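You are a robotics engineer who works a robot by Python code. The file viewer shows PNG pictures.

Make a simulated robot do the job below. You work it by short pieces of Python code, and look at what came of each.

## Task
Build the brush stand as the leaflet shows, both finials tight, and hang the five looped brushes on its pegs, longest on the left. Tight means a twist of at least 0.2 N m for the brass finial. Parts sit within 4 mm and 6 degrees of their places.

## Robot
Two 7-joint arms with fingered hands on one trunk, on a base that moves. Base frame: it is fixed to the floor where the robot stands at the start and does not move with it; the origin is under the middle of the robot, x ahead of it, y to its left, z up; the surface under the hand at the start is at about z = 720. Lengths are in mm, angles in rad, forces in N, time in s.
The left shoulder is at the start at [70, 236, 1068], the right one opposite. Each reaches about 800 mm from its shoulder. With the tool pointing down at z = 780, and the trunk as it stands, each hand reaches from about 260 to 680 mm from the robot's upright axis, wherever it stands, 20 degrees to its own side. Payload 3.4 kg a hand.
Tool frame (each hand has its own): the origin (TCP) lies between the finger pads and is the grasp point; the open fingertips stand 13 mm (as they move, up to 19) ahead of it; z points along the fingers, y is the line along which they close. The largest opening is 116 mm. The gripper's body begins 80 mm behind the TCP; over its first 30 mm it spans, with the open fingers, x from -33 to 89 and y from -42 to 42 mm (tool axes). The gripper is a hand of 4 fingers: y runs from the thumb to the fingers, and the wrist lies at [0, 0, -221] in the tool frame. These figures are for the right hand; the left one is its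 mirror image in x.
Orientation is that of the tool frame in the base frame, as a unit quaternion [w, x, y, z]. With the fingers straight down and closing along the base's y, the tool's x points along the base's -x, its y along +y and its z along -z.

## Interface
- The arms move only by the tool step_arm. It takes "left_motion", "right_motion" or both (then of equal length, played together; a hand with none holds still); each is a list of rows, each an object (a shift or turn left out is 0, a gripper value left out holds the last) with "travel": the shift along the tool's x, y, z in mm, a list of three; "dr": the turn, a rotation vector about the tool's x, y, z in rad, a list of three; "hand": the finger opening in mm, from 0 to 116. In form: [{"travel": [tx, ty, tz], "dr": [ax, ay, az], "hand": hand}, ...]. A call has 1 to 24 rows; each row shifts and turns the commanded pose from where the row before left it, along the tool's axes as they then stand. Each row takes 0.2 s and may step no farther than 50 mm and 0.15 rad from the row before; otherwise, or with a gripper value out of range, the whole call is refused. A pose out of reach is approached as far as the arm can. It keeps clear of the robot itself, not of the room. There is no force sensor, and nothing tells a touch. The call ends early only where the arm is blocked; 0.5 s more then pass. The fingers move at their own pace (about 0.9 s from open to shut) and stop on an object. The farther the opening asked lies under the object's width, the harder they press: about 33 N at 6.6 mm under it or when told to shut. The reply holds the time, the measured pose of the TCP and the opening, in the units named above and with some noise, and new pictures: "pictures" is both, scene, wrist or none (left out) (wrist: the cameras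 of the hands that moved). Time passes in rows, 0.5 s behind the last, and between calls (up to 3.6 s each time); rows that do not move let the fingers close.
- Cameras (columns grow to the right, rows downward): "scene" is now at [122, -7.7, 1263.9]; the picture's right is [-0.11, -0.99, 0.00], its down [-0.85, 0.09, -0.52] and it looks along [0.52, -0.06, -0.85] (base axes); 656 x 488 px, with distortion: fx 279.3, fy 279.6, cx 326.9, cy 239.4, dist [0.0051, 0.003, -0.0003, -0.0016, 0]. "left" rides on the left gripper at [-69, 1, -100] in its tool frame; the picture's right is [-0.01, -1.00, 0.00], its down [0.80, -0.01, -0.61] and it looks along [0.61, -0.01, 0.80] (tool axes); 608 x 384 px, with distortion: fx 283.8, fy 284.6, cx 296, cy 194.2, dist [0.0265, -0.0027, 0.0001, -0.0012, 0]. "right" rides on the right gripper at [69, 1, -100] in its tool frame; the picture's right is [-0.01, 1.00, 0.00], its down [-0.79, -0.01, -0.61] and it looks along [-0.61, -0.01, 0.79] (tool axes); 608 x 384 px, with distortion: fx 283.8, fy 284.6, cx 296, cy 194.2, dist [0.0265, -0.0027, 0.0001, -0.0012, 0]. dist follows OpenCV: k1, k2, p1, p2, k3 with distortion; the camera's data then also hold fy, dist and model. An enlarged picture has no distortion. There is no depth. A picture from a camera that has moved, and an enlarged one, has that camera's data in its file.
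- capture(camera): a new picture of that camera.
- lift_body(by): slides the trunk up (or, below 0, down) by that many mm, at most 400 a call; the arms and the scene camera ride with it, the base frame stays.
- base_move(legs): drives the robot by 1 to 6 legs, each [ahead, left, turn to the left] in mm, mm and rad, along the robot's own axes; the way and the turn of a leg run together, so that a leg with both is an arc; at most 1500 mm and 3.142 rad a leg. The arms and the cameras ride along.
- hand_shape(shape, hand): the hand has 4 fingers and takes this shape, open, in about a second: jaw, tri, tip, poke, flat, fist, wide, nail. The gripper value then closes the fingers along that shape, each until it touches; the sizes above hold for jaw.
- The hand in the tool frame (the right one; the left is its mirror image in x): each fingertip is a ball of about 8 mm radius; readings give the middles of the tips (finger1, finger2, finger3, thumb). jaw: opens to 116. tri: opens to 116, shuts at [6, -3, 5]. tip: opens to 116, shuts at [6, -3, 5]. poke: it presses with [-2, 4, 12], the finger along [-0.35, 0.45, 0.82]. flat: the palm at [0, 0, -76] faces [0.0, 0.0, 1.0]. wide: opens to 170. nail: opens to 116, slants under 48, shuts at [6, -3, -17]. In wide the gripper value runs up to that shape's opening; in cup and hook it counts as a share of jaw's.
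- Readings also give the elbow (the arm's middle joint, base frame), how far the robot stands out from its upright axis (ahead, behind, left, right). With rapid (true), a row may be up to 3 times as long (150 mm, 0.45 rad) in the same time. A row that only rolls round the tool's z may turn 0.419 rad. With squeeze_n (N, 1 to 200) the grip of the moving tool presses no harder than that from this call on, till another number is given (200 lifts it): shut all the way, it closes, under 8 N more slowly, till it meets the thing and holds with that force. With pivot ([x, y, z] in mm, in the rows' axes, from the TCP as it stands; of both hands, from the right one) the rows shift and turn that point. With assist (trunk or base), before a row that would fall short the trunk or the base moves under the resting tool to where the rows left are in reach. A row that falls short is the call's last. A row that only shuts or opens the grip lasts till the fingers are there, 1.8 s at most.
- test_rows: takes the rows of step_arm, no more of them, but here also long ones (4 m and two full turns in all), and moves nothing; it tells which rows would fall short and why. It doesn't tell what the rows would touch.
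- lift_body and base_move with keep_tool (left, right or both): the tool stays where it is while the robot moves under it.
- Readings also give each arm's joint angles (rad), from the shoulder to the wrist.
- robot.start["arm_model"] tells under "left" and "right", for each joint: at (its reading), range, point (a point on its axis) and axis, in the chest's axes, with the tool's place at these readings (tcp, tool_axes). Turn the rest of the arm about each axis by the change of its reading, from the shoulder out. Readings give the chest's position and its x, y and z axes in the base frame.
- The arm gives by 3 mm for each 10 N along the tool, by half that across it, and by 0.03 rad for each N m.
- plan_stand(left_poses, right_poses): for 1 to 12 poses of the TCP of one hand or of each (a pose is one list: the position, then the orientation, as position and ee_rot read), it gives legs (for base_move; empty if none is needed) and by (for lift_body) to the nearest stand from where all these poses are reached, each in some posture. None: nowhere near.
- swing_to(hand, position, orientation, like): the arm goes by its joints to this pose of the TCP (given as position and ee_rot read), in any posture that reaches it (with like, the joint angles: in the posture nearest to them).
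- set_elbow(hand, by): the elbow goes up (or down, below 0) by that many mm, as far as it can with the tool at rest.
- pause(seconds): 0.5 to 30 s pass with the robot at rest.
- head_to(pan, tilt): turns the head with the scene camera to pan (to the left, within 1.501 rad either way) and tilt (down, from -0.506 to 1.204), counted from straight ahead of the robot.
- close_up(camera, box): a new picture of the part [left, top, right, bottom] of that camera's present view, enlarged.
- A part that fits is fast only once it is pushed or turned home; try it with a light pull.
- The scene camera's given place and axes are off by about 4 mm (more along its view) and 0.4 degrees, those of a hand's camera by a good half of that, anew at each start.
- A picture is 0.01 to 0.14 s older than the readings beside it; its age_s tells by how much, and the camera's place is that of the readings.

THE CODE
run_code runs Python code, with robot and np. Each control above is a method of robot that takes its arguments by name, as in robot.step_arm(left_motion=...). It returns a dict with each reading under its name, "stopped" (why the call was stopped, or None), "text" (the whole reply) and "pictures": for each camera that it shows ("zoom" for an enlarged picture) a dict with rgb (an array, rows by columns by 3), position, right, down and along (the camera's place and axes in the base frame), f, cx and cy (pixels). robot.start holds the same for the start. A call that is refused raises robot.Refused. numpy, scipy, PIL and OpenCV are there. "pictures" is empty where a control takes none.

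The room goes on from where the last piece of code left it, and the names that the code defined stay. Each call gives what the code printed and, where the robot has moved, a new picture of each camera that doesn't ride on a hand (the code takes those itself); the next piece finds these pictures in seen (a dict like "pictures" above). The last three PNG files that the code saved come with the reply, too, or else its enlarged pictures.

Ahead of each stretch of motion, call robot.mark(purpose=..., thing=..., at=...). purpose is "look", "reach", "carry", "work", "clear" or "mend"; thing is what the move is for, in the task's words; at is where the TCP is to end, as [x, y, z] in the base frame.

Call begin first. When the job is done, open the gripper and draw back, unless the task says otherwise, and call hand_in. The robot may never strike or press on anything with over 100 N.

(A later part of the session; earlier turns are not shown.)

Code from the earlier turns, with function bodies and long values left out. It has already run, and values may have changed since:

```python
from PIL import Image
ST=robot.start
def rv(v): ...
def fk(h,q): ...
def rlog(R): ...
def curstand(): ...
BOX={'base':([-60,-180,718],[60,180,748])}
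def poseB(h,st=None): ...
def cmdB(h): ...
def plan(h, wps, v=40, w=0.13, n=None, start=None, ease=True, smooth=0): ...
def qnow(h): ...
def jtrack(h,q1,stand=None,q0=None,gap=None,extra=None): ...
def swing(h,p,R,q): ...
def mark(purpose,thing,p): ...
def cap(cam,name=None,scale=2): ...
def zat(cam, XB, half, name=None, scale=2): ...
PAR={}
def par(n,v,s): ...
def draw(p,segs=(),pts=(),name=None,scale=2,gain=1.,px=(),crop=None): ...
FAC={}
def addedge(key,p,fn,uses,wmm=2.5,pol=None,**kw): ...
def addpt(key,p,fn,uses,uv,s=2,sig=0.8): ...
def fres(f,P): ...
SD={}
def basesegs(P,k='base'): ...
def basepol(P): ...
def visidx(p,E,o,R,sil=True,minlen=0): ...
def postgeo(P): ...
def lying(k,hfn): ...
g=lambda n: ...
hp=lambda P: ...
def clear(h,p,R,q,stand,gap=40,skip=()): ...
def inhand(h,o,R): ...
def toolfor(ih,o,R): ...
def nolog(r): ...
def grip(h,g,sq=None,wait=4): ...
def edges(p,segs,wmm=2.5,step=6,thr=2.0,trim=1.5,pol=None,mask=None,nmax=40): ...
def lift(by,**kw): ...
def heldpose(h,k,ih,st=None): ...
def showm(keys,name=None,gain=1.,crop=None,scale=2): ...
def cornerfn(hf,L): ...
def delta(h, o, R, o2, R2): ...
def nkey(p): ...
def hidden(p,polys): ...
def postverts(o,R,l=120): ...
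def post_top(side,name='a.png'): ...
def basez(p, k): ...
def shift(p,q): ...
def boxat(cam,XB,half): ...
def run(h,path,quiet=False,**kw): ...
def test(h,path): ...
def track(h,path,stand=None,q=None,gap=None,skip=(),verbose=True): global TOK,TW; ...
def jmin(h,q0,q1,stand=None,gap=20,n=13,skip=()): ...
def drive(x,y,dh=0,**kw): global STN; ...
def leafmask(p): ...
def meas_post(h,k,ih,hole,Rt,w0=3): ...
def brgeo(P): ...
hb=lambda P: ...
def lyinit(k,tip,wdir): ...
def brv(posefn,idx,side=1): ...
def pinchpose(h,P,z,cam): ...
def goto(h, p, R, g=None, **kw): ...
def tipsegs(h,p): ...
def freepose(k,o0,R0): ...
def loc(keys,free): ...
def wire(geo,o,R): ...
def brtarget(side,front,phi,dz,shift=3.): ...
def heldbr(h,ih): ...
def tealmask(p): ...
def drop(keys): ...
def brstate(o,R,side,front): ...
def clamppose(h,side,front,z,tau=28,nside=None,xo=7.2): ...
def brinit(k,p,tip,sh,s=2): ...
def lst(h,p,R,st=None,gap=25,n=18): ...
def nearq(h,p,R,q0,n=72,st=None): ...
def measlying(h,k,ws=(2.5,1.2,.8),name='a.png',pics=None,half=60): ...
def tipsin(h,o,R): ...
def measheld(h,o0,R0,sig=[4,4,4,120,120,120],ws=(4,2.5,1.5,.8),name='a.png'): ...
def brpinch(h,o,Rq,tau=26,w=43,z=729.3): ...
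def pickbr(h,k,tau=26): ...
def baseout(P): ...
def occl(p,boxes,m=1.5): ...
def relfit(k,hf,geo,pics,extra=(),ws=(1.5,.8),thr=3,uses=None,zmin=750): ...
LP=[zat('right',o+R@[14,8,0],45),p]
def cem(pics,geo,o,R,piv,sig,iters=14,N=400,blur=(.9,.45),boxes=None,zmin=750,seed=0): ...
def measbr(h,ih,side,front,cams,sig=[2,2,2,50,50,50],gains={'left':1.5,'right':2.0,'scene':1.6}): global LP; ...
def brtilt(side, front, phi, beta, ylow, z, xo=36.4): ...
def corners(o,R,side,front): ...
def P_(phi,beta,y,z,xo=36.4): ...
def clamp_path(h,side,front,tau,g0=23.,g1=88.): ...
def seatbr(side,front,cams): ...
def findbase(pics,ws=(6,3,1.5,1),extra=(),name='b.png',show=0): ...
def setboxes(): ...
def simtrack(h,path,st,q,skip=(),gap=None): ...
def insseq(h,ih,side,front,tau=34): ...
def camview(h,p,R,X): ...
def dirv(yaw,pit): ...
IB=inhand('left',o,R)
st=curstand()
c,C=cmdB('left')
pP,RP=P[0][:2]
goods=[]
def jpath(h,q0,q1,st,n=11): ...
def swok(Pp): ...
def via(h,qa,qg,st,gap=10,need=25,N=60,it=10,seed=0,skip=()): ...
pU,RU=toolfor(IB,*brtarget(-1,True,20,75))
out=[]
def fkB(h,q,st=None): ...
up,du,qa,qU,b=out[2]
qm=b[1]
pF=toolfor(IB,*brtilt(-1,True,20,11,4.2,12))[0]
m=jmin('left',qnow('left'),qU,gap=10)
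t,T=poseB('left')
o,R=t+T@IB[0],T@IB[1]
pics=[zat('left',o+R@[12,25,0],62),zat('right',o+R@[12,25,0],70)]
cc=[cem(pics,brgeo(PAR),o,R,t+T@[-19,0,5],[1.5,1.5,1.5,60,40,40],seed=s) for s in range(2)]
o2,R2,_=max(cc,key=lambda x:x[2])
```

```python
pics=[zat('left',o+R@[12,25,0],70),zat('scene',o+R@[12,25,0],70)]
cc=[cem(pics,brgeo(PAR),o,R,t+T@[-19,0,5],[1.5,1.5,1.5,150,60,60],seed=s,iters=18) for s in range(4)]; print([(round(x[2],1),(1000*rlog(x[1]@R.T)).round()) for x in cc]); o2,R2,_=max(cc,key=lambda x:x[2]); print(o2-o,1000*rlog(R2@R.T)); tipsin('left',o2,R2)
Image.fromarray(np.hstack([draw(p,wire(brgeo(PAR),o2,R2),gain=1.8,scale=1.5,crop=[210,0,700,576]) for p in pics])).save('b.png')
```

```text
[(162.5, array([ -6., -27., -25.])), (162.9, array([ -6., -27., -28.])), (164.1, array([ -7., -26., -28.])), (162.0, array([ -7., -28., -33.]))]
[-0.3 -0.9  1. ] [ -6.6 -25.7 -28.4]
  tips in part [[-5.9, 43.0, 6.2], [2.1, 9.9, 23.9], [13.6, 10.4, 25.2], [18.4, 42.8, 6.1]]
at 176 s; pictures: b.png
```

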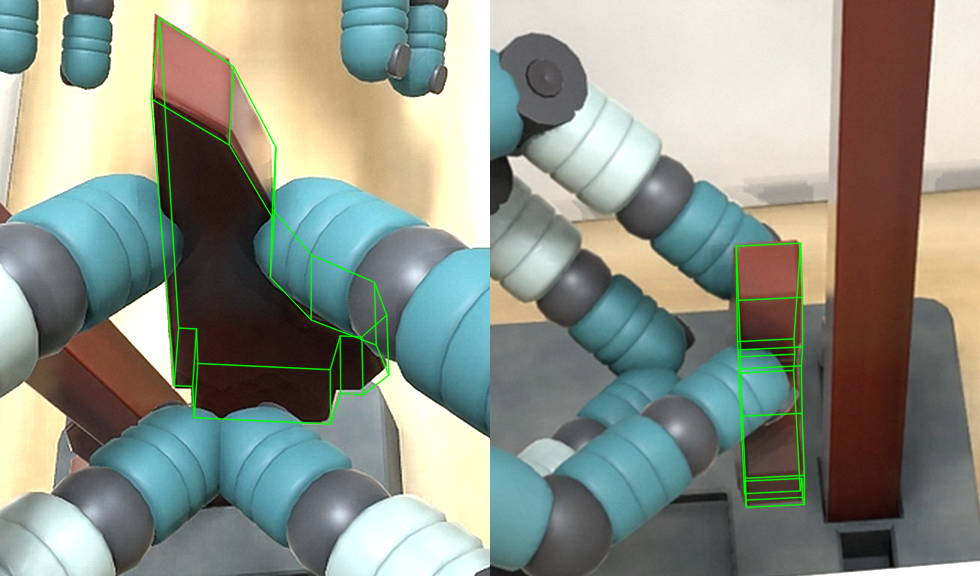

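```python
IB=inhand('left',(o+o2)/2,rv(.5*rlog(R2@R.T))@R); heldbr('left',IB)
w1=toolfor(IB,*brtilt(-1,True,20,6,3,45,xo=40)); w2=toolfor(IB,*brtilt(-1,True,20,11,4.2,12))
pth=plan('left',[w1,w2],v=25,w=.08,smooth=1); track('left',pth,skip=('table','base','brRR','brRRt')); assert TOK and test('left',pth)
run('left',pth)
o,R=measbr('left',IB,-1,True,['left','right','scene']); corners(o,R,-1,True); print(clear('left',*poseB('left'),qnow('left'),curstand(),10))
```

```text
track 6 rows; ik fails [] end q [0.38, 0.54, -0.81, 1.66, 1.82, -0.71, -0.05] {'leaf': (32, 'fore', 3), 'postL': (42, 'fore', 5), 'postR': (2, 'held', 5), 'brLFt': (46, 'fore', 5)}
every row is in reach
left t 177.4 at [ -33.7 -124.3  807.8] err [ 1.5 -1.   1.8] rot err mrad [ 3.1  1.3 -5.6] gap 8.4 q [0.38, 0.53, -0.8, 1.67, 1.8, -0.72, -0.04] elb [-308.  276.  893.] chest z 1111.3
scores [211.3, 211.7, 211.6]
 outer corner [35.4 -2.2 12.7] inner corner [11.   0.7 20.7] tip [34.5 13.2 97.8] lean 19.3 sideways 8.5 yaw -6.5
  tips in part [[-6.1, 45.9, 5.1], [-0.2, 11.6, 23.6], [11.3, 12.1, 24.1], [19.6, 44.5, 6.5]]
  corner on hand side / far side (out, toward hand, up): [[35.7, 3.6, 11.4], [35.0, -8.1, 13.5]]
{'wall': (108, 'hand'), 'leaf': (32, 'fore'), 'table': (47, 'held'), 'base': (15, 'held'), 'postL': (43, 'fore'), 'postR': (1, 'held'), 'brLF': (71, 'fore'), 'brLFt': (48, 'fore'), 'brRR': (19, 'held'), 'brRRt': (19, 'held')}
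at 177 s; pictures: scene, a.png
```

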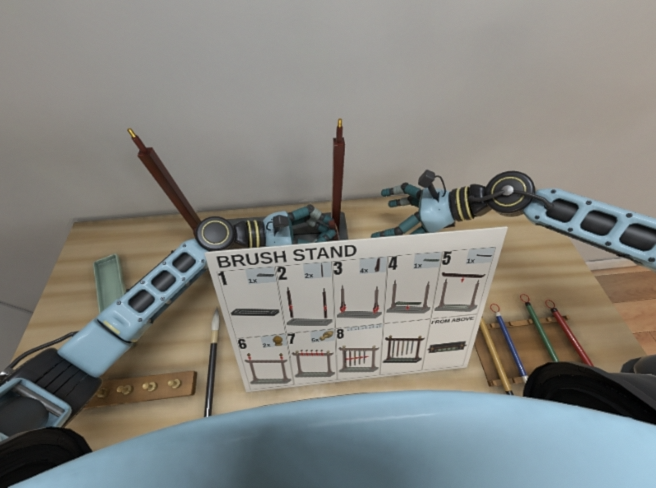

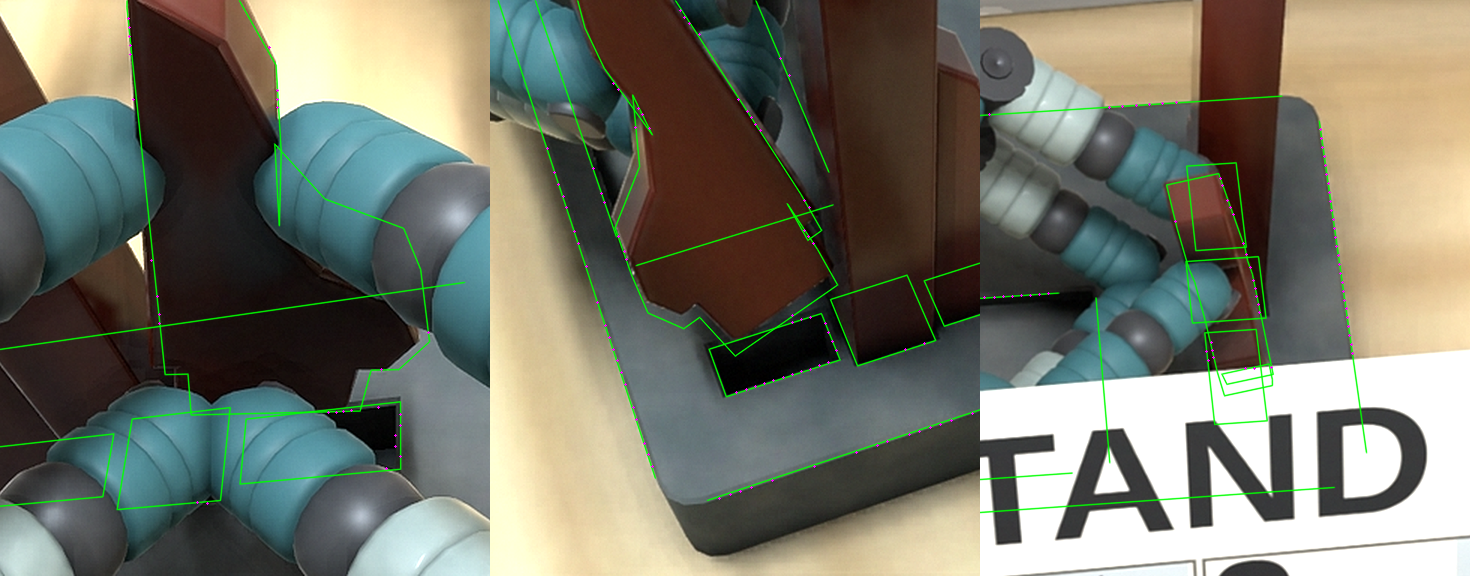

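```python
print([ (p['cam'],PAR[nkey(p)].round(1)) for p in LP])
draw(LP[0],name='a.png',gain=2.0,scale=2); draw(LP[1],name='b.png',gain=2.2,scale=2); draw(LP[2],name='c.png',gain=1.8,scale=2);
```

```text
[('left', array([ 0.2,  0.1,  0.9,  0.2, -0.3,  0.6])), ('right', array([ 0.4, -0.4, -1.1,  1.1,  0.3, -0.6])), ('scene', array([ 0. , -0.1,  0. ,  0.4,  0. , -0.1]))]
at 177 s; pictures: a.png, b.png, c.png
```

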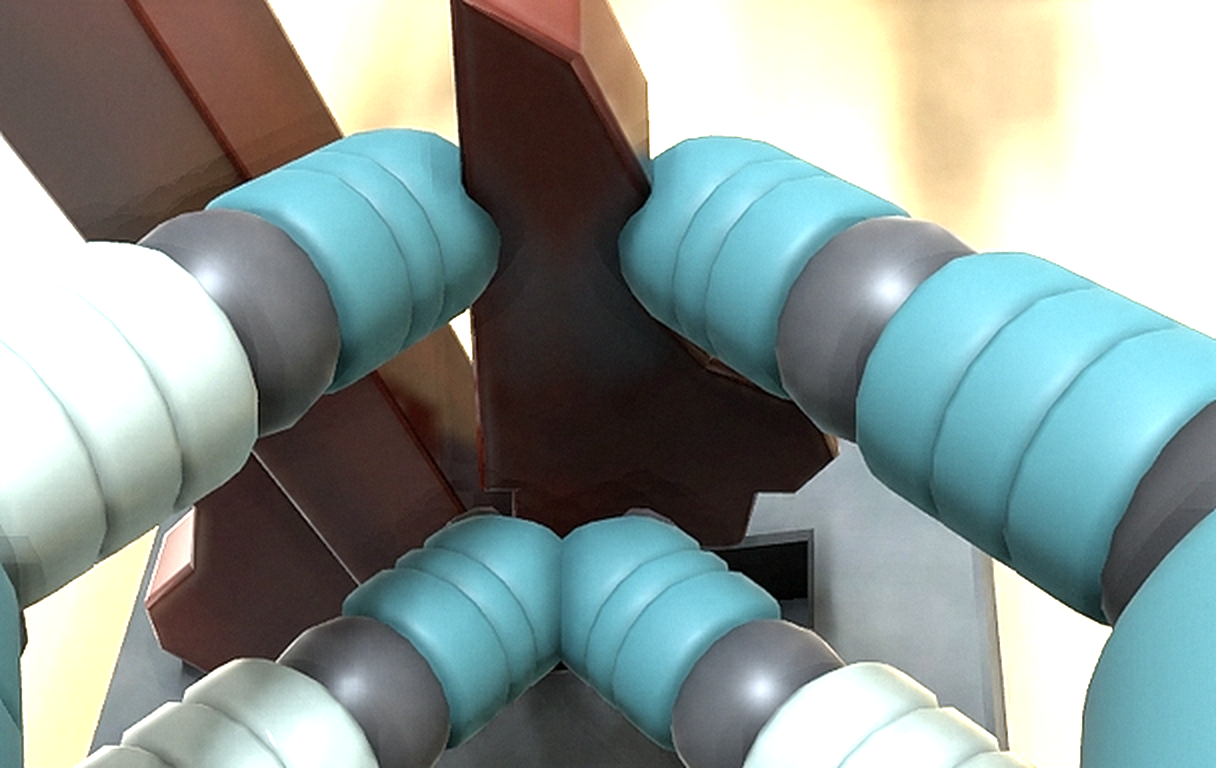

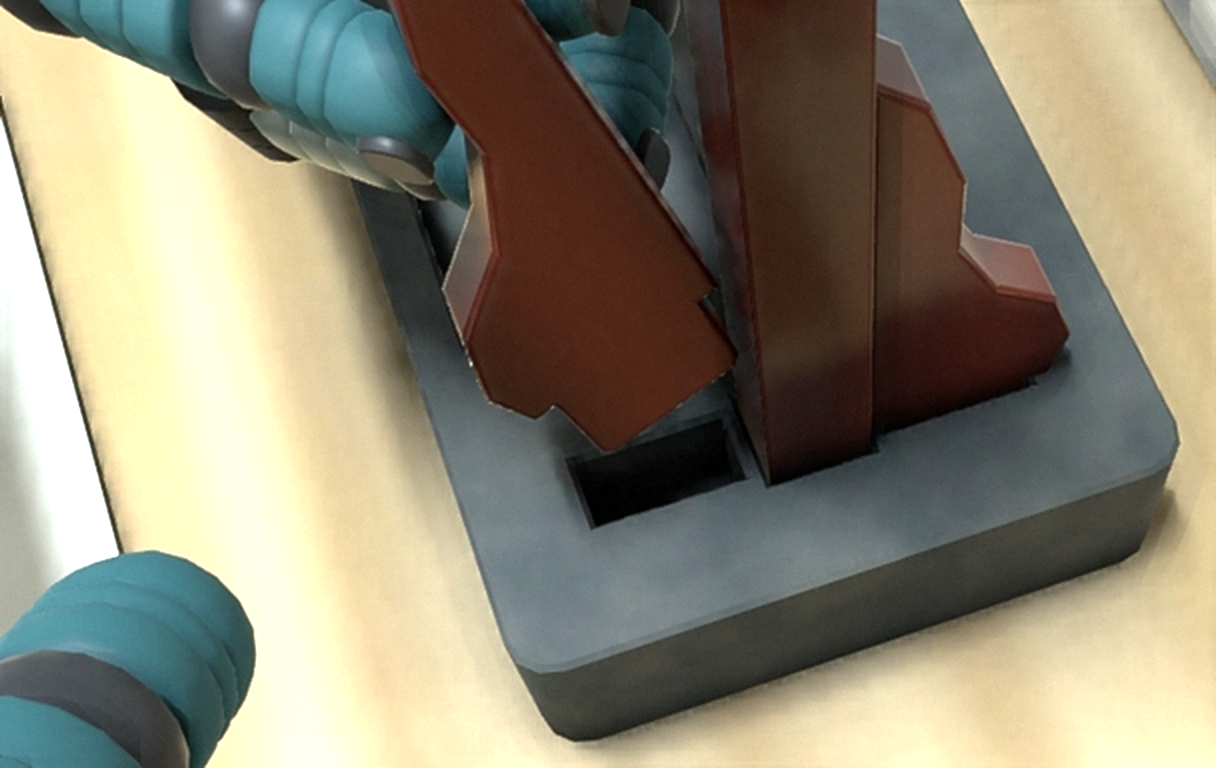

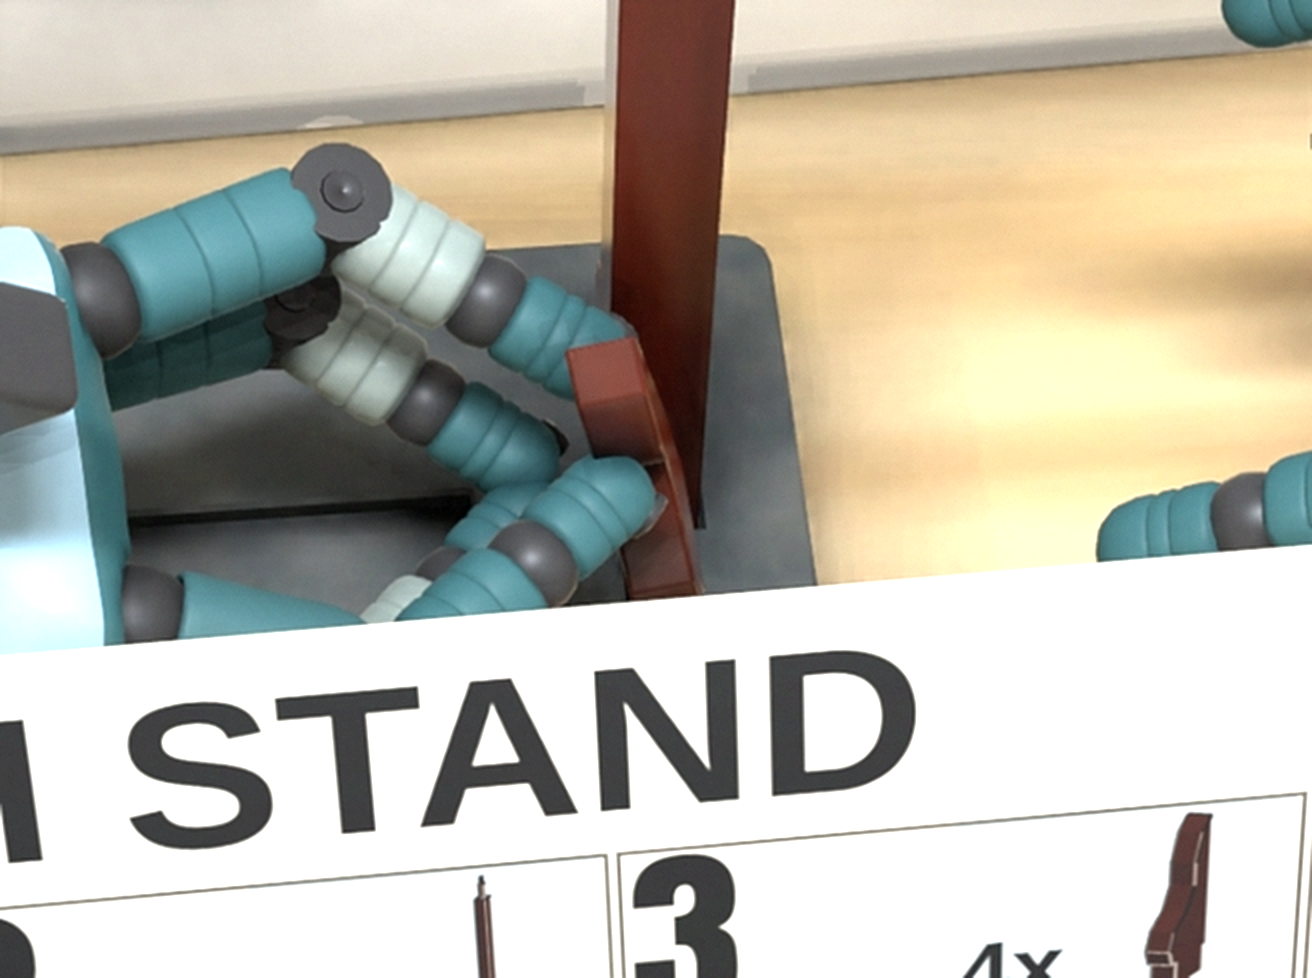

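```python
def ptfit(o0,R0,obs,sig=[5,5,5,150,150,150],nuis=True,s=2,psig=1.0):
    # obs: list of (picture, [(local xyz,(u,v)),...])
    par('k',np.zeros(6),sig); pf=freepose('k',o0,R0); keys=[]
    for i,(p,L) in enumerate(obs):
        X=np.array([l[0] for l in L],float); U=[l[1] for l in L]
        addpt('m%d'%i,p,(lambda P,X=X:pf(P)[0]+X@pf(P)[1].T),['k'],U,s=s,sig=psig); keys.append('m%d'%i)
    loc(keys,['k']); print(' px res',[np.abs(fres(FAC[k],PAR)*FAC[k]['sig']).mean().round(1) for k in keys],'k',PAR['k'],SD['k']); drop(keys); return pf(PAR)
N_=5.8
obs=[(LP[0],[((0,0,N_),(484,489)),((3.2,0,N_),(515,489)),((29.2,0,N_),(757,492)),((33.2,0,N_),(795,492)),((36.2,7.9,N_),(836,455)),((29.2,-13.4,N_),(745,545)),((8.3,61.4,N_),(577,58))]),
(LP[1],[((29.2,-13.4,-N_),(609,454)),((3.3,-13.4,-N_),(739,364)),((3.2,0,-N_),(700,301)),((0,0,-N_),(717,290)),((29.2,0,-N_),(554,406)),((33.2,0,-N_),(535,420)),((36.2,7.9,-N_),(489,401)),((32.3,17.9,-N_),(466,347)),((21.4,24.6,-N_),(493,255)),((14.6,35.4,-N_),(482,152)),((14.2,48.3,-N_),(420,75))]),
(LP[2],[((0,67.8,N_),(567,349)),((0,67.8,-N_),(637,338)),((8.3,61.4,N_),(578,402)),((8.3,61.4,-N_),(647,391))])]
o,R=ptfit(o,R,obs,psig=1.5); brstate(o,R,-1,True); corners(o,R,-1,True); tipsin('left',o,R)
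Image.fromarray(np.hstack([draw(p,wire(brgeo(PAR),o,R),gain=1.9,scale=1.5,crop=[210,0,700,576]) for p in LP])).save('a.png')
```

```text
px res [np.float64(0.8), np.float64(1.5), np.float64(0.9)] k [  0.5   0.6   2.9   8.1 -28.8 -20.9] [0.1 0.2 0.1 3.5 3.2 7.3]
 outer corner [34.4 -1.  14.9] inner corner [10.2  1.4 23.7] tip [ 35.6  13.7 100.2] lean 20.7 sideways 8.5 yaw -5.2
  corner on hand side / far side (out, toward hand, up): [[34.5, 4.9, 13.7], [34.1, -6.9, 15.7]]
  tips in part [[-5.6, 43.2, 5.1], [1.7, 9.1, 23.5], [13.1, 9.8, 23.7], [20.2, 42.4, 5.9]]
at 177 s; pictures: a.png
```

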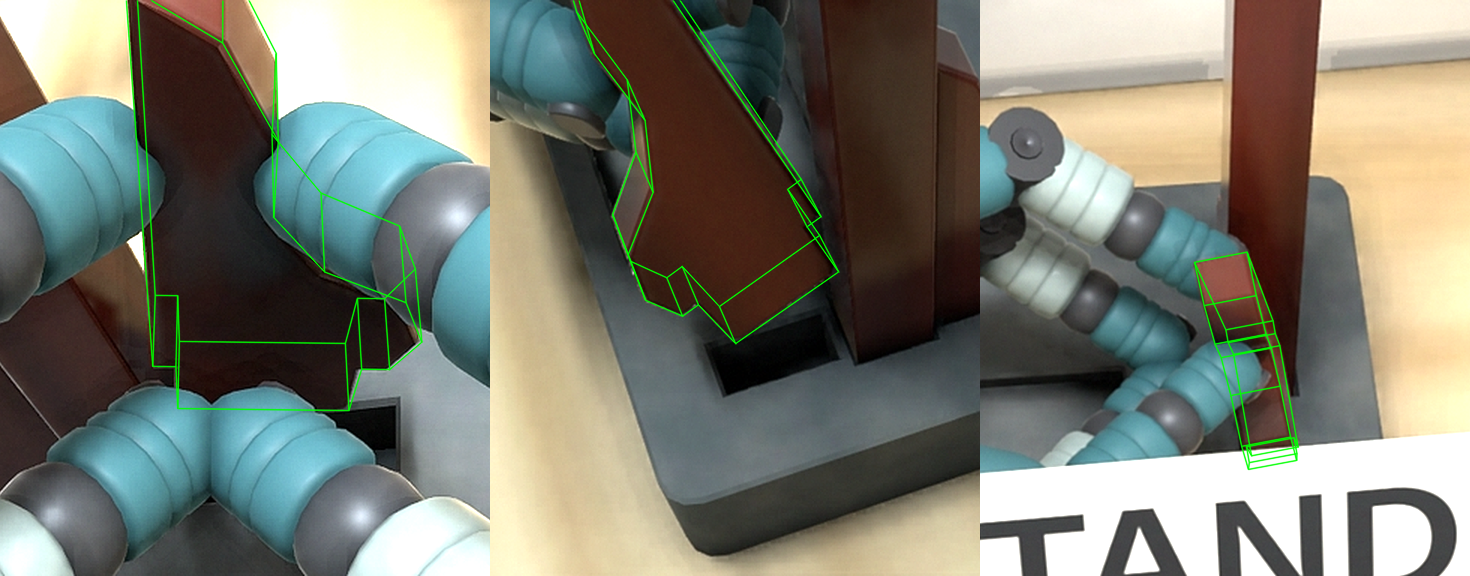

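```python
IB=inhand('left',o,R); heldbr('left',IB)
w0=delta('left',o,R,*brtilt(-1,True,20,11,4.2,7,xo=36.2)); w1=delta('left',o,R,*brtilt(-1,True,20,11,4.2,-2.5,xo=36.2))
pth=plan('left',[w0,w1],v=5,w=.03); track('left',pth,skip=('table','base','brRR','brRRt','postR')); assert TOK
run('left',pth)
def quickbr(h,ih,side,front,cams,name='a.png',sig=[1.5,1.5,1.5,30,30,30]):
    global LP
    t,T=poseB(h); o,R=t+T@ih[0],T@ih[1]; LP=[zat(c_,o+R@[14,8,0],55 if c_!='scene' else 70) for c_ in cams]
    for w in (2,1.2):
        keys=[]; V=np.array([x for s in wire(brgeo(PAR),o,R) for x in s]); posts=[BOX[n] for n in BOX if n!='base']
        for i,p in enumerate(LP):
            if p['cam']==h: continue
            lm=leafmask(p) if p['cam']=='scene' else (lambda c,X:False); tm=tealmask(p); om=occl(p,posts); hm=hidden(p,[V]); bm=lambda c,X:hm(c,X) or lm(c,X) or tm(c,X) or om(c,X)
            addedge('r_b%d'%i,p,basesegs,['base'],w,pol=basepol,thr=1.5,mask=bm); addedge('r_c%d'%i,p,baseout,['base'],w,thr=2.5,mask=bm); keys+=['r_b%d'%i,'r_c%d'%i]
        loc(keys,[nkey(p) for p in LP if p['cam']!=h])
    drop(keys); brstate(o,R,side,front); corners(o,R,side,front)
    Image.fromarray(np.hstack([draw(p,wire(brgeo(PAR),o,R)+basesegs(PAR) if isinstance(basesegs(PAR),list) else wire(brgeo(PAR),o,R)+[tuple(s) for s in basesegs(PAR)],gain=2,scale=1.5,crop=[210,0,700,576] if p['cam']!='scene' else [240,80,730,656]) for p in LP])).save(name)
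    draw(LP[1],name='b.png',gain=2.2,scale=2); return o,R
o,R=quickbr('left',IB,-1,True,['left','right'])
```

```text
track 5 rows; ik fails [] end q [0.36, 0.49, -0.77, 1.57, 1.88, -0.79, -0.18] {'leaf': (34, 'fore', 0), 'postL': (36, 'fore', 1), 'brLF': (48, 'fore', 4), 'brLFt': (31, 'fore', 4)}
left t 178.7 at [ -36.8 -122.7  789. ] err [-0.7  0.5 -0.4] rot err mrad [5.  1.3 2.7] gap 8.4 q [0.35, 0.49, -0.78, 1.59, 1.86, -0.78, -0.16] elb [-312.  265.  883.] chest z 1111.4
 outer corner [38.3 -0.1 -3.4] inner corner [13.9  1.7  5.3] tip [38.8 16.2 81.6] lean 20.4 sideways 10.1 yaw -4.2
  corner on hand side / far side (out, toward hand, up): [[38.3, 5.7, -4.7], [38.2, -6.1, -2.5]]
at 179 s; pictures: scene, a.png, b.png
```

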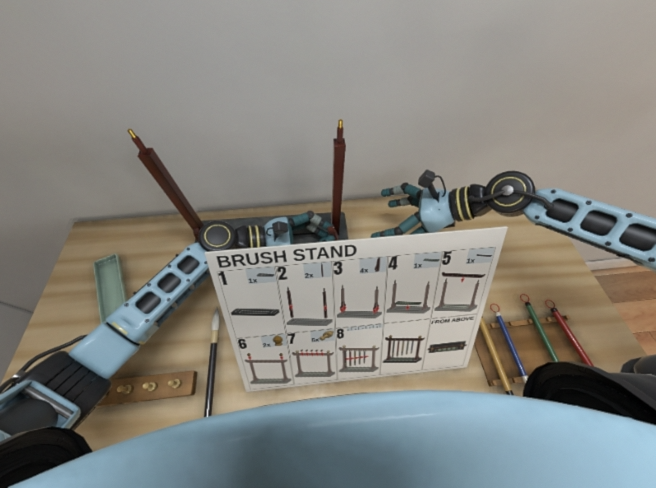

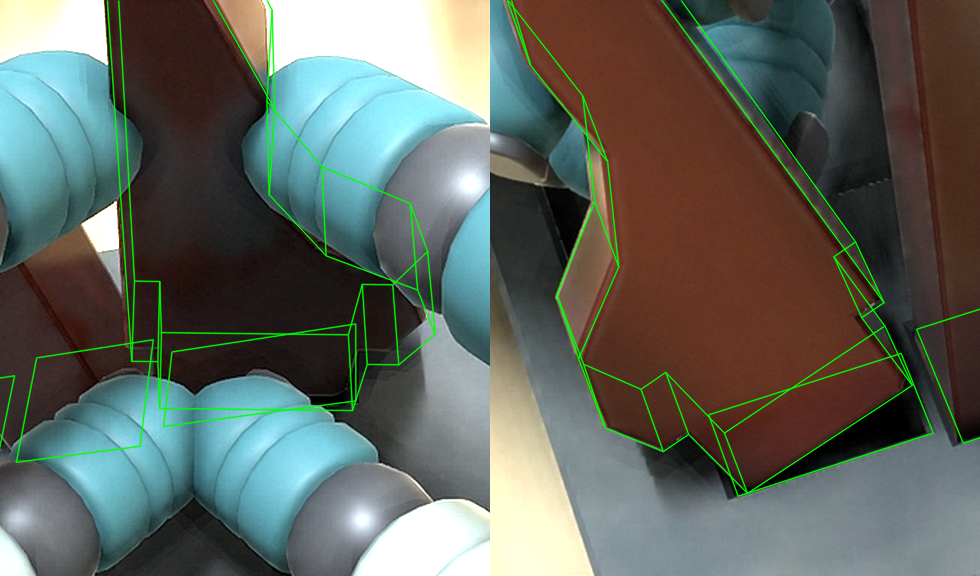

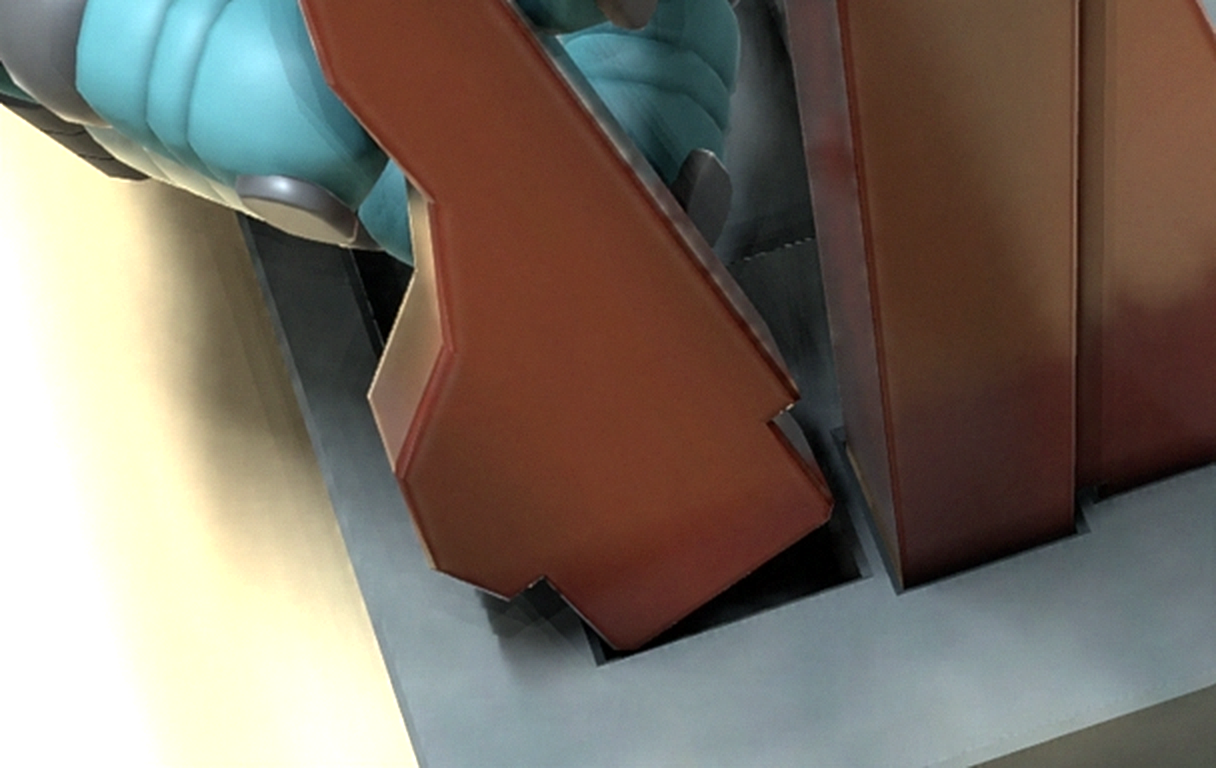

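```python
w0=delta('left',o,R,*brtilt(-1,True,20,7,6.6,-6.5,xo=37.6)); w1=delta('left',o,R,*brtilt(-1,True,20,1,6.2,-9.3,xo=37.0))
pth=plan('left',[w0,w1],v=4,w=.04); track('left',pth,skip=('table','base','brRR','brRRt','postR')); assert TOK
run('left',pth); print(ST['left_fingertips'])
o,R=quickbr('left',IB,-1,True,['left','right'])
```

```text
track 6 rows; ik fails [] end q [0.48, 0.53, -0.9, 1.64, 1.65, -0.75, 0.11] {'leaf': (30, 'fore', 5), 'postL': (36, 'fore', 0), 'brLF': (52, 'fore', 0), 'brLFt': (33, 'fore', 0)}
left t 180.5 at [ -35.7 -129.5  788.7] err [-0.8  1.2  1.1] rot err mrad [0.4 0.5 3.4] gap 6.4 q [0.47, 0.54, -0.89, 1.66, 1.64, -0.74, 0.12] elb [-291.  273.  898.] chest z 1111.3
[[-19.0, 9.0, 2.8], [19.9, 5.5, 3.1], [18.7, -4.8, 3.3], [-19.2, -8.2, 3.1]]
 outer corner [37.2  0.7 -7.5] inner corner [12.9  0.9  1.4] tip [37.7  2.6 79.1] lean 20.0 sideways 1.2 yaw -0.5
  corner on hand side / far side (out, toward hand, up): [[37.1, 6.7, -7.8], [37.1, -5.3, -7.5]]
at 181 s; pictures: scene, a.png, b.png
```

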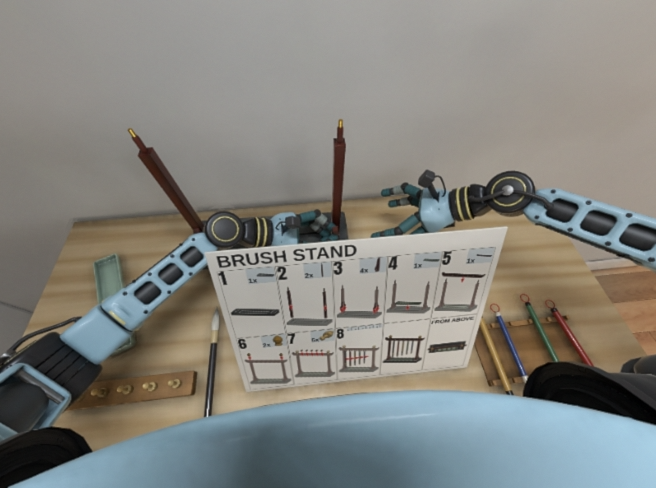

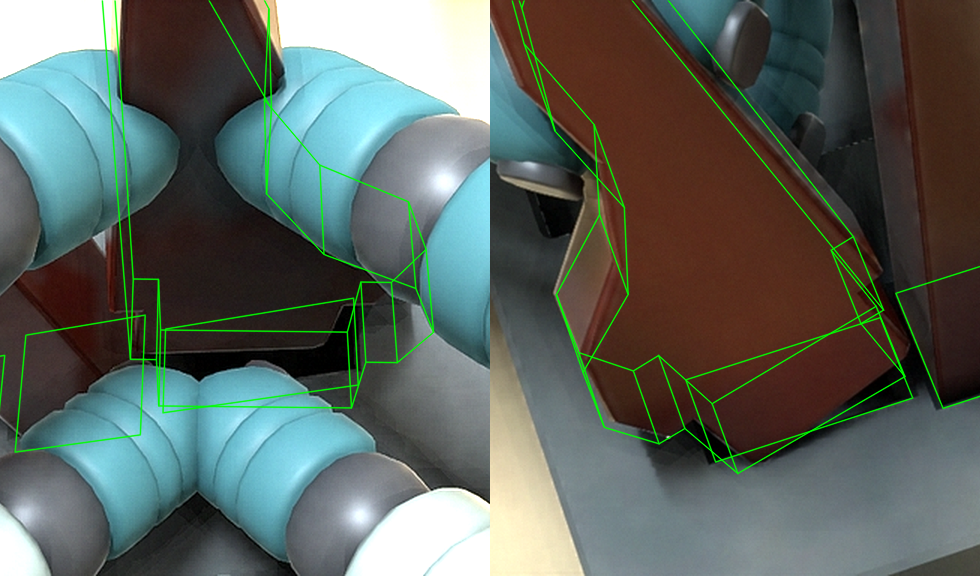

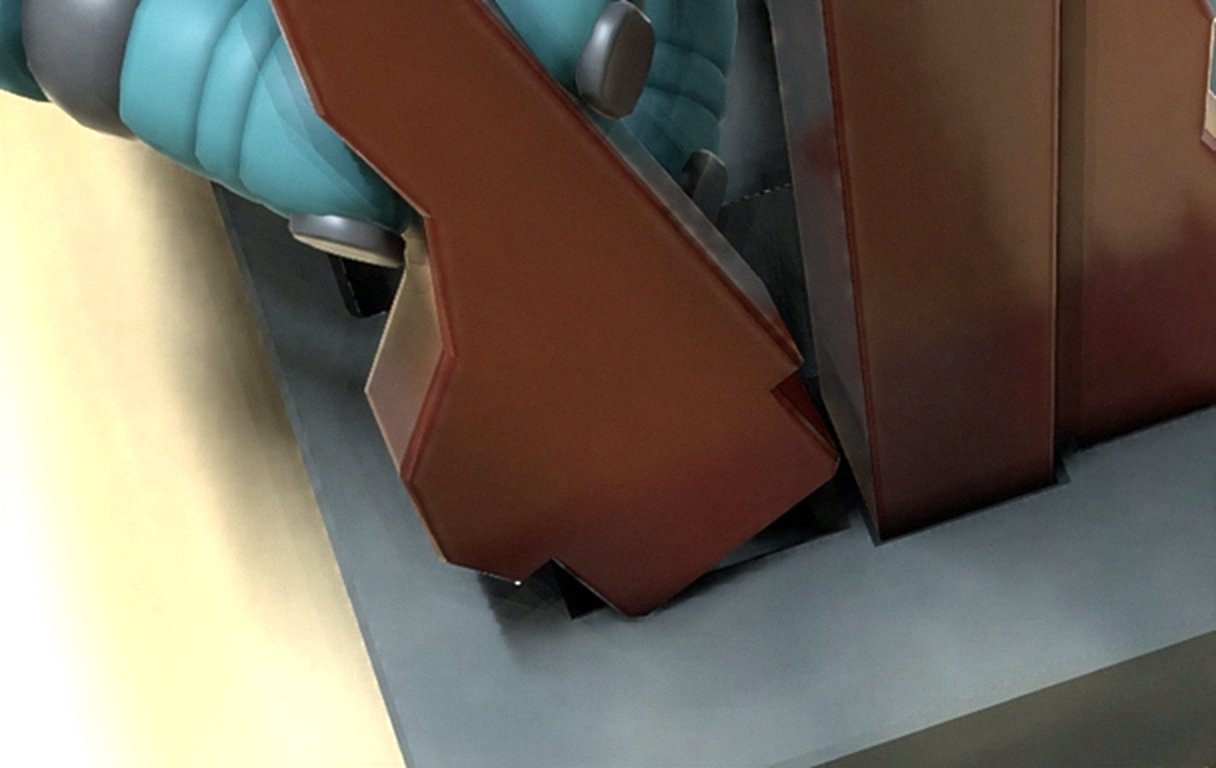

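```python
t,T=poseB('left'); oo=t+T@IB[0]; RR_=T@IB[1]
LP=[zat('left',oo+RR_@[12,22,0],72),zat('right',oo+RR_@[12,20,0],80),zat('scene',oo+RR_@[12,30,0],60)]
draw(LP[0],name='a.png',gain=2.0,scale=2); draw(LP[1],name='b.png',gain=2.2,scale=2); draw(LP[2],name='c.png',gain=1.8,scale=2);
```

```text
at 184 s; pictures: a.png, b.png, c.png
```

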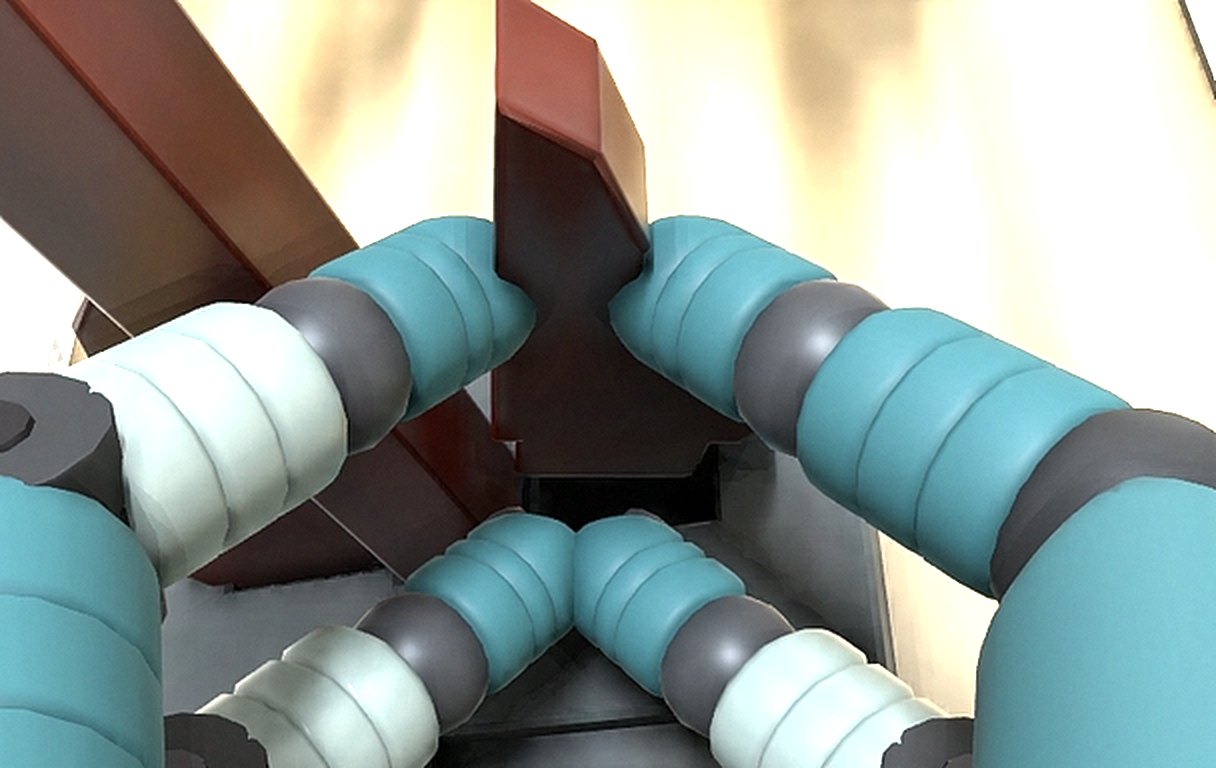

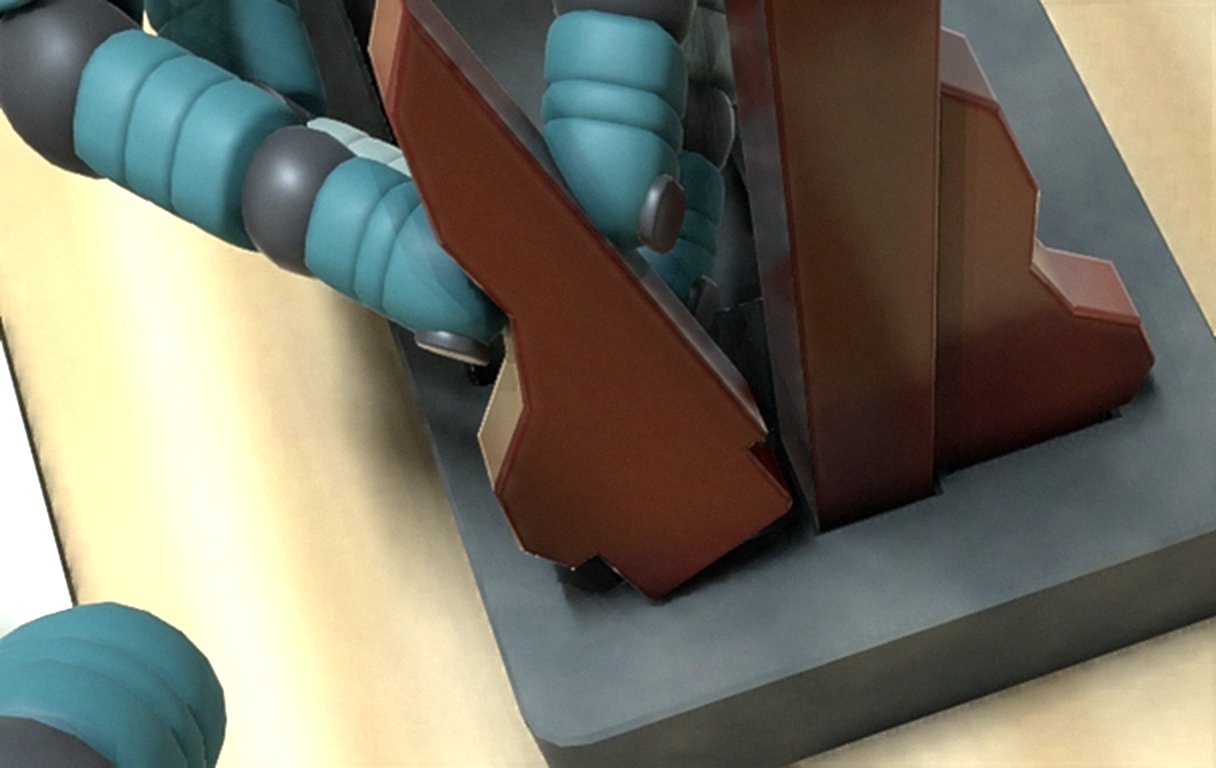

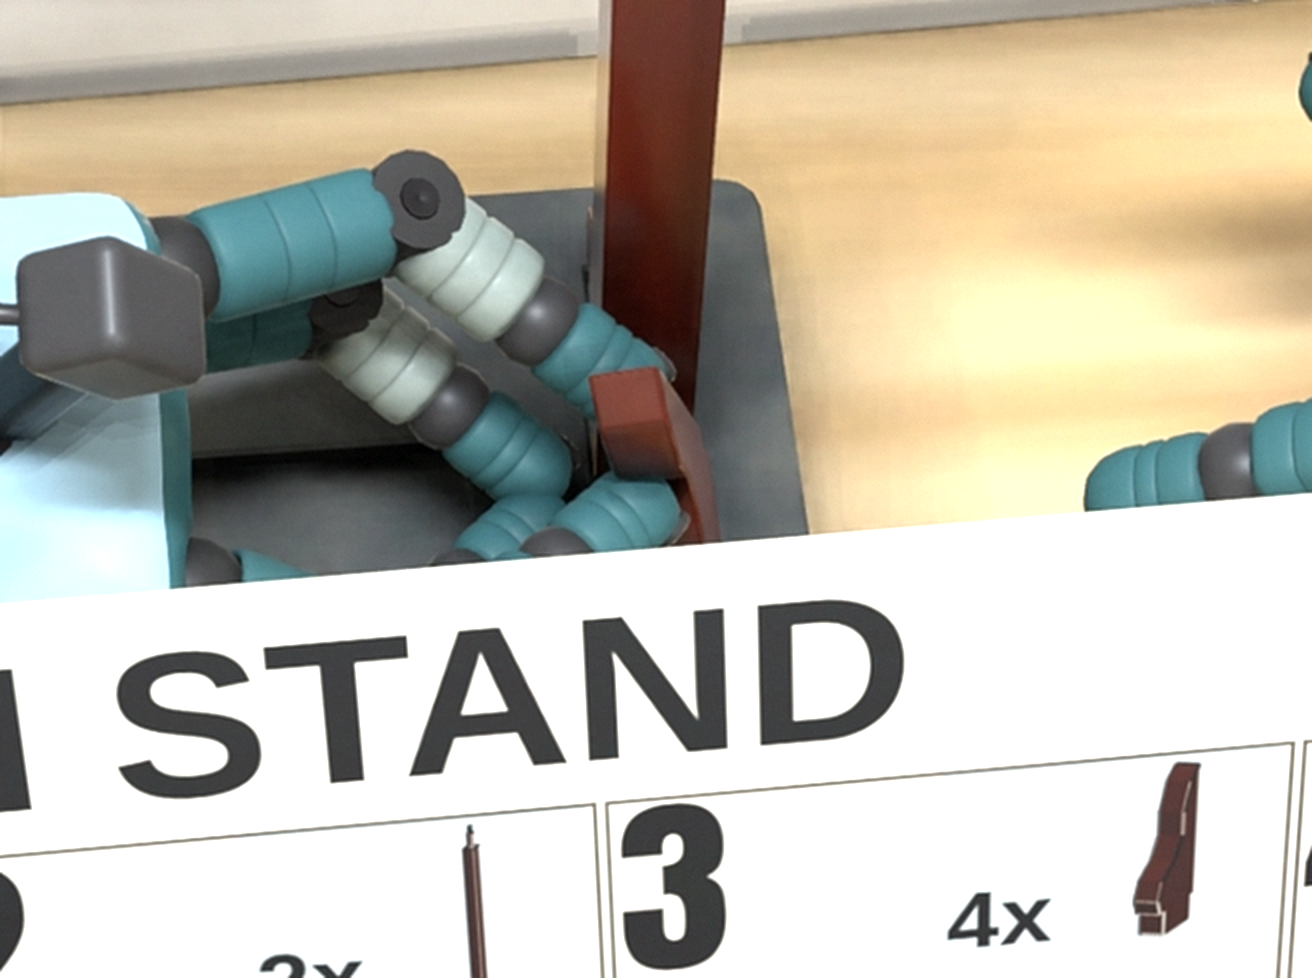

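```python
V=np.array([x for s in wire(brgeo(PAR),oo+[0,-4,5],RR_) for x in s]); keys=[]
for w in (2.5,1.2):
    keys=[]
    for i,p in enumerate(LP):
        if i==0: continue
        lm=leafmask(p) if p['cam']=='scene' else (lambda c,X:False); tm=tealmask(p); om=occl(p,[BOX[n] for n in BOX if n!='base']); hm=hidden(p,[V]); bm=lambda c,X:hm(c,X) or lm(c,X) or tm(c,X) or om(c,X)
        addedge('r_c%d'%i,p,baseout,['base'],w,thr=2.5,mask=bm); keys+=['r_c%d'%i]
    loc(keys,[nkey(p) for p in LP[1:]])
drop(keys); print([PAR[nkey(p)] for p in LP])
obs=[(LP[0],[((0,0,N_),(494,441)),((3.2,0,N_),(520,441)),((3.3,-13.4,N_),(519,475)),((29.2,-13.4,N_),(697,475)),((29.2,0,N_),(708,444)),((0,67.8,N_),(499,105)),((8.3,61.4,N_),(596,156)),((8.3,61.4,-N_),(597,40)),((14.2,48.3,N_),(646,251))]),
(LP[1],[((29.2,-13.4,-N_),(655,601)),((3.3,-13.4,-N_),(792,509)),((3.2,0,-N_),(749,448)),((0,0,-N_),(768,437)),((29.2,0,-N_),(596,555)),((33.2,0,-N_),(574,569)),((36.2,7.9,-N_),(524,550)),((32.3,17.9,-N_),(497,494)),((21.4,24.6,-N_),(526,405)),((14.6,35.4,-N_),(510,318)),((14.2,48.3,-N_),(441,244)),((8.3,61.4,-N_),(390,110))]),
(LP[2],[((0,67.8,N_),(590,375)),((0,67.8,-N_),(660,367)),((8.3,61.4,N_),(598,429)),((8.3,61.4,-N_),(669,420))])]
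o,R=ptfit(oo,RR_,obs,sig=[10,10,10,300,300,300],psig=1.5); brstate(o,R,-1,True); corners(o,R,-1,True); tipsin('left',o,R); print(ST['time'],ST['left_fingertips'])
Image.fromarray(np.hstack([draw(p,wire(brgeo(PAR),o,R)+[tuple(s) for s in basesegs(PAR)],gain=1.9,scale=1.5,crop=[210,0,700,576]) for p in LP])).save('a.png')
r=robot.capture(camera='left'); print([k for k in r if k!='pictures'], r.get('time'), r.get('left_fingertips'))
```

```text
[array([0., 0., 0., 0., 0., 0.]), array([-0.9, -0.7, -1.3,  2.5, -1.8, -1. ]), array([-0.1,  0.1,  0.1, -0.7, -0.6,  0.6])]
 px res [np.float64(1.6), np.float64(1.5), np.float64(1.1)] k [  -0.6   -5.7    9.2 -176.9  -55.4  -29.6] [0.1 0.2 0.2 3.9 3.  8.4]
 outer corner [36.3 -8.5  0.8] inner corner [12.5 -7.3 11. ] tip [41.7  8.6 85.6] lean 23.7 sideways 11.1 yaw -2.6
  corner on hand side / far side (out, toward hand, up): [[36.0, -2.6, -0.5], [36.5, -14.4, 1.8]]
  tips in part [[-2.0, 36.7, 6.0], [3.2, 5.7, 29.1], [13.5, 7.3, 28.4], [15.1, 38.0, 6.0]]
180.5 [[-19.0, 9.0, 2.8], [19.9, 5.5, 3.1], [18.7, -4.8, 3.3], [-19.2, -8.2, 3.1]]
['stopped', 'text', 'taken'] None None
at 188 s; pictures: a.png
```

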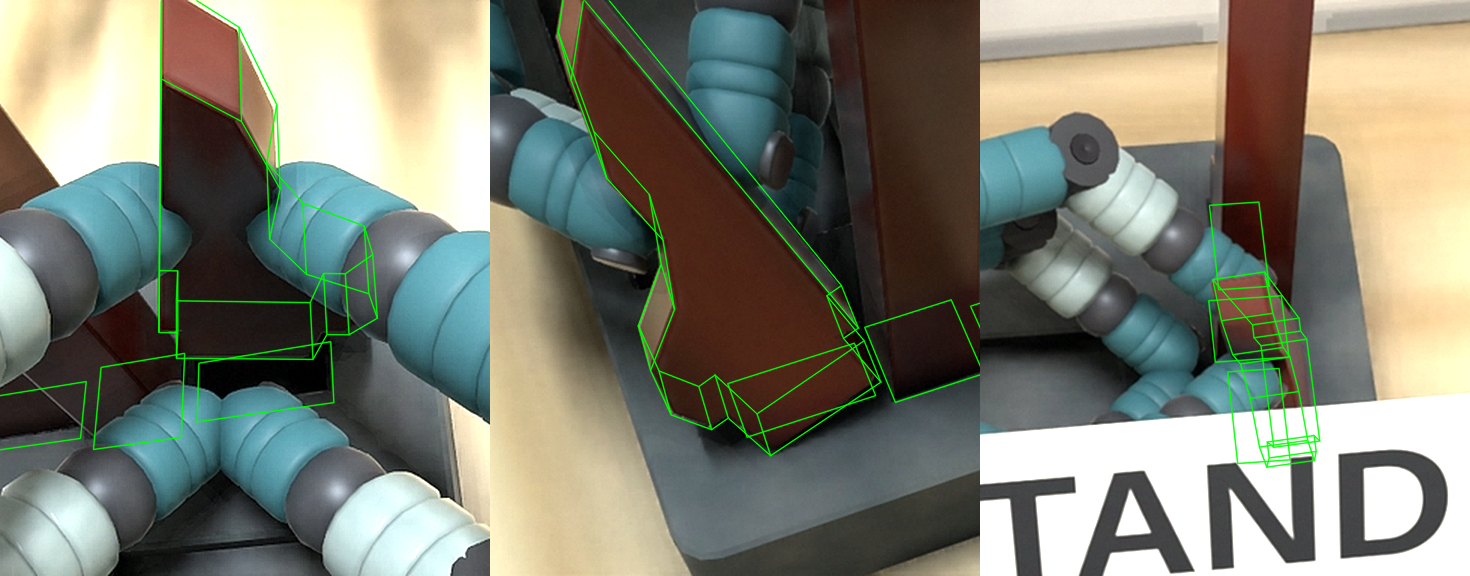

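```python
IB=inhand('left',o,R); heldbr('left',IB)
mark('mend','bracket',poseB('left')[0]+[0,7,1])
c,C=cmdB('left'); run('left',[[c+[0,.5,2],C,0],[c+[0,3,3.2],C,0],[c+[0.2,6,3.2],C,0],[c+[0.2,7.5,3.0],C,0]]); print(ST['left_fingertips'])
def look3(h,ih,cams,halves=(72,80,60)):
    global LP
    t,T=poseB(h); oo=t+T@ih[0]; RR_=T@ih[1]; LP=[zat(c_,oo+RR_@[12,20,0],hf) for c_,hf in zip(cams,halves)]
    V=np.array([x for s in wire(brgeo(PAR),oo,RR_) for x in s])
    for w in (2.5,1.2):
        keys=[]
        for i,p in enumerate(LP):
            if p['cam']==h: continue
            lm=leafmask(p) if p['cam']=='scene' else (lambda c,X:False); tm=tealmask(p); om=occl(p,[BOX[n] for n in BOX if n!='base']); hm=hidden(p,[V]); bm=lambda c,X:hm(c,X) or lm(c,X) or tm(c,X) or om(c,X)
            addedge('r_c%d'%i,p,baseout,['base'],w,thr=2.5,mask=bm); keys+=['r_c%d'%i]
        loc(keys,[nkey(p) for p in LP if p['cam']!=h])
    drop(keys)
    for p,n in zip(LP,'abc'): draw(p,pts=[],name=n+'.png',gain=2.1,scale=2)
    return oo,RR_
oo,RR_=look3('left',IB,['left','right','scene']); corners(oo,RR_,-1,True)
```

```text
left t 189.2 at [ -35.4 -122.8  790. ] err [-0.7  0.3 -0.6] rot err mrad [-0.9 -0.5  3.9] gap 7.0 q [0.47, 0.56, -0.88, 1.68, 1.65, -0.75, 0.11] elb [-293.  281.  901.] chest z 1111.3
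[[-19.4, 11.9, 3.3], [19.0, 6.2, 3.9], [19.5, -5.6, 4.0], [-18.6, -10.5, 3.8]]
  corner on hand side / far side (out, toward hand, up): [[35.8, 3.9, 0.8], [36.3, -7.8, 3.2]]
at 189 s; pictures: scene, a.png, b.png, c.png
```

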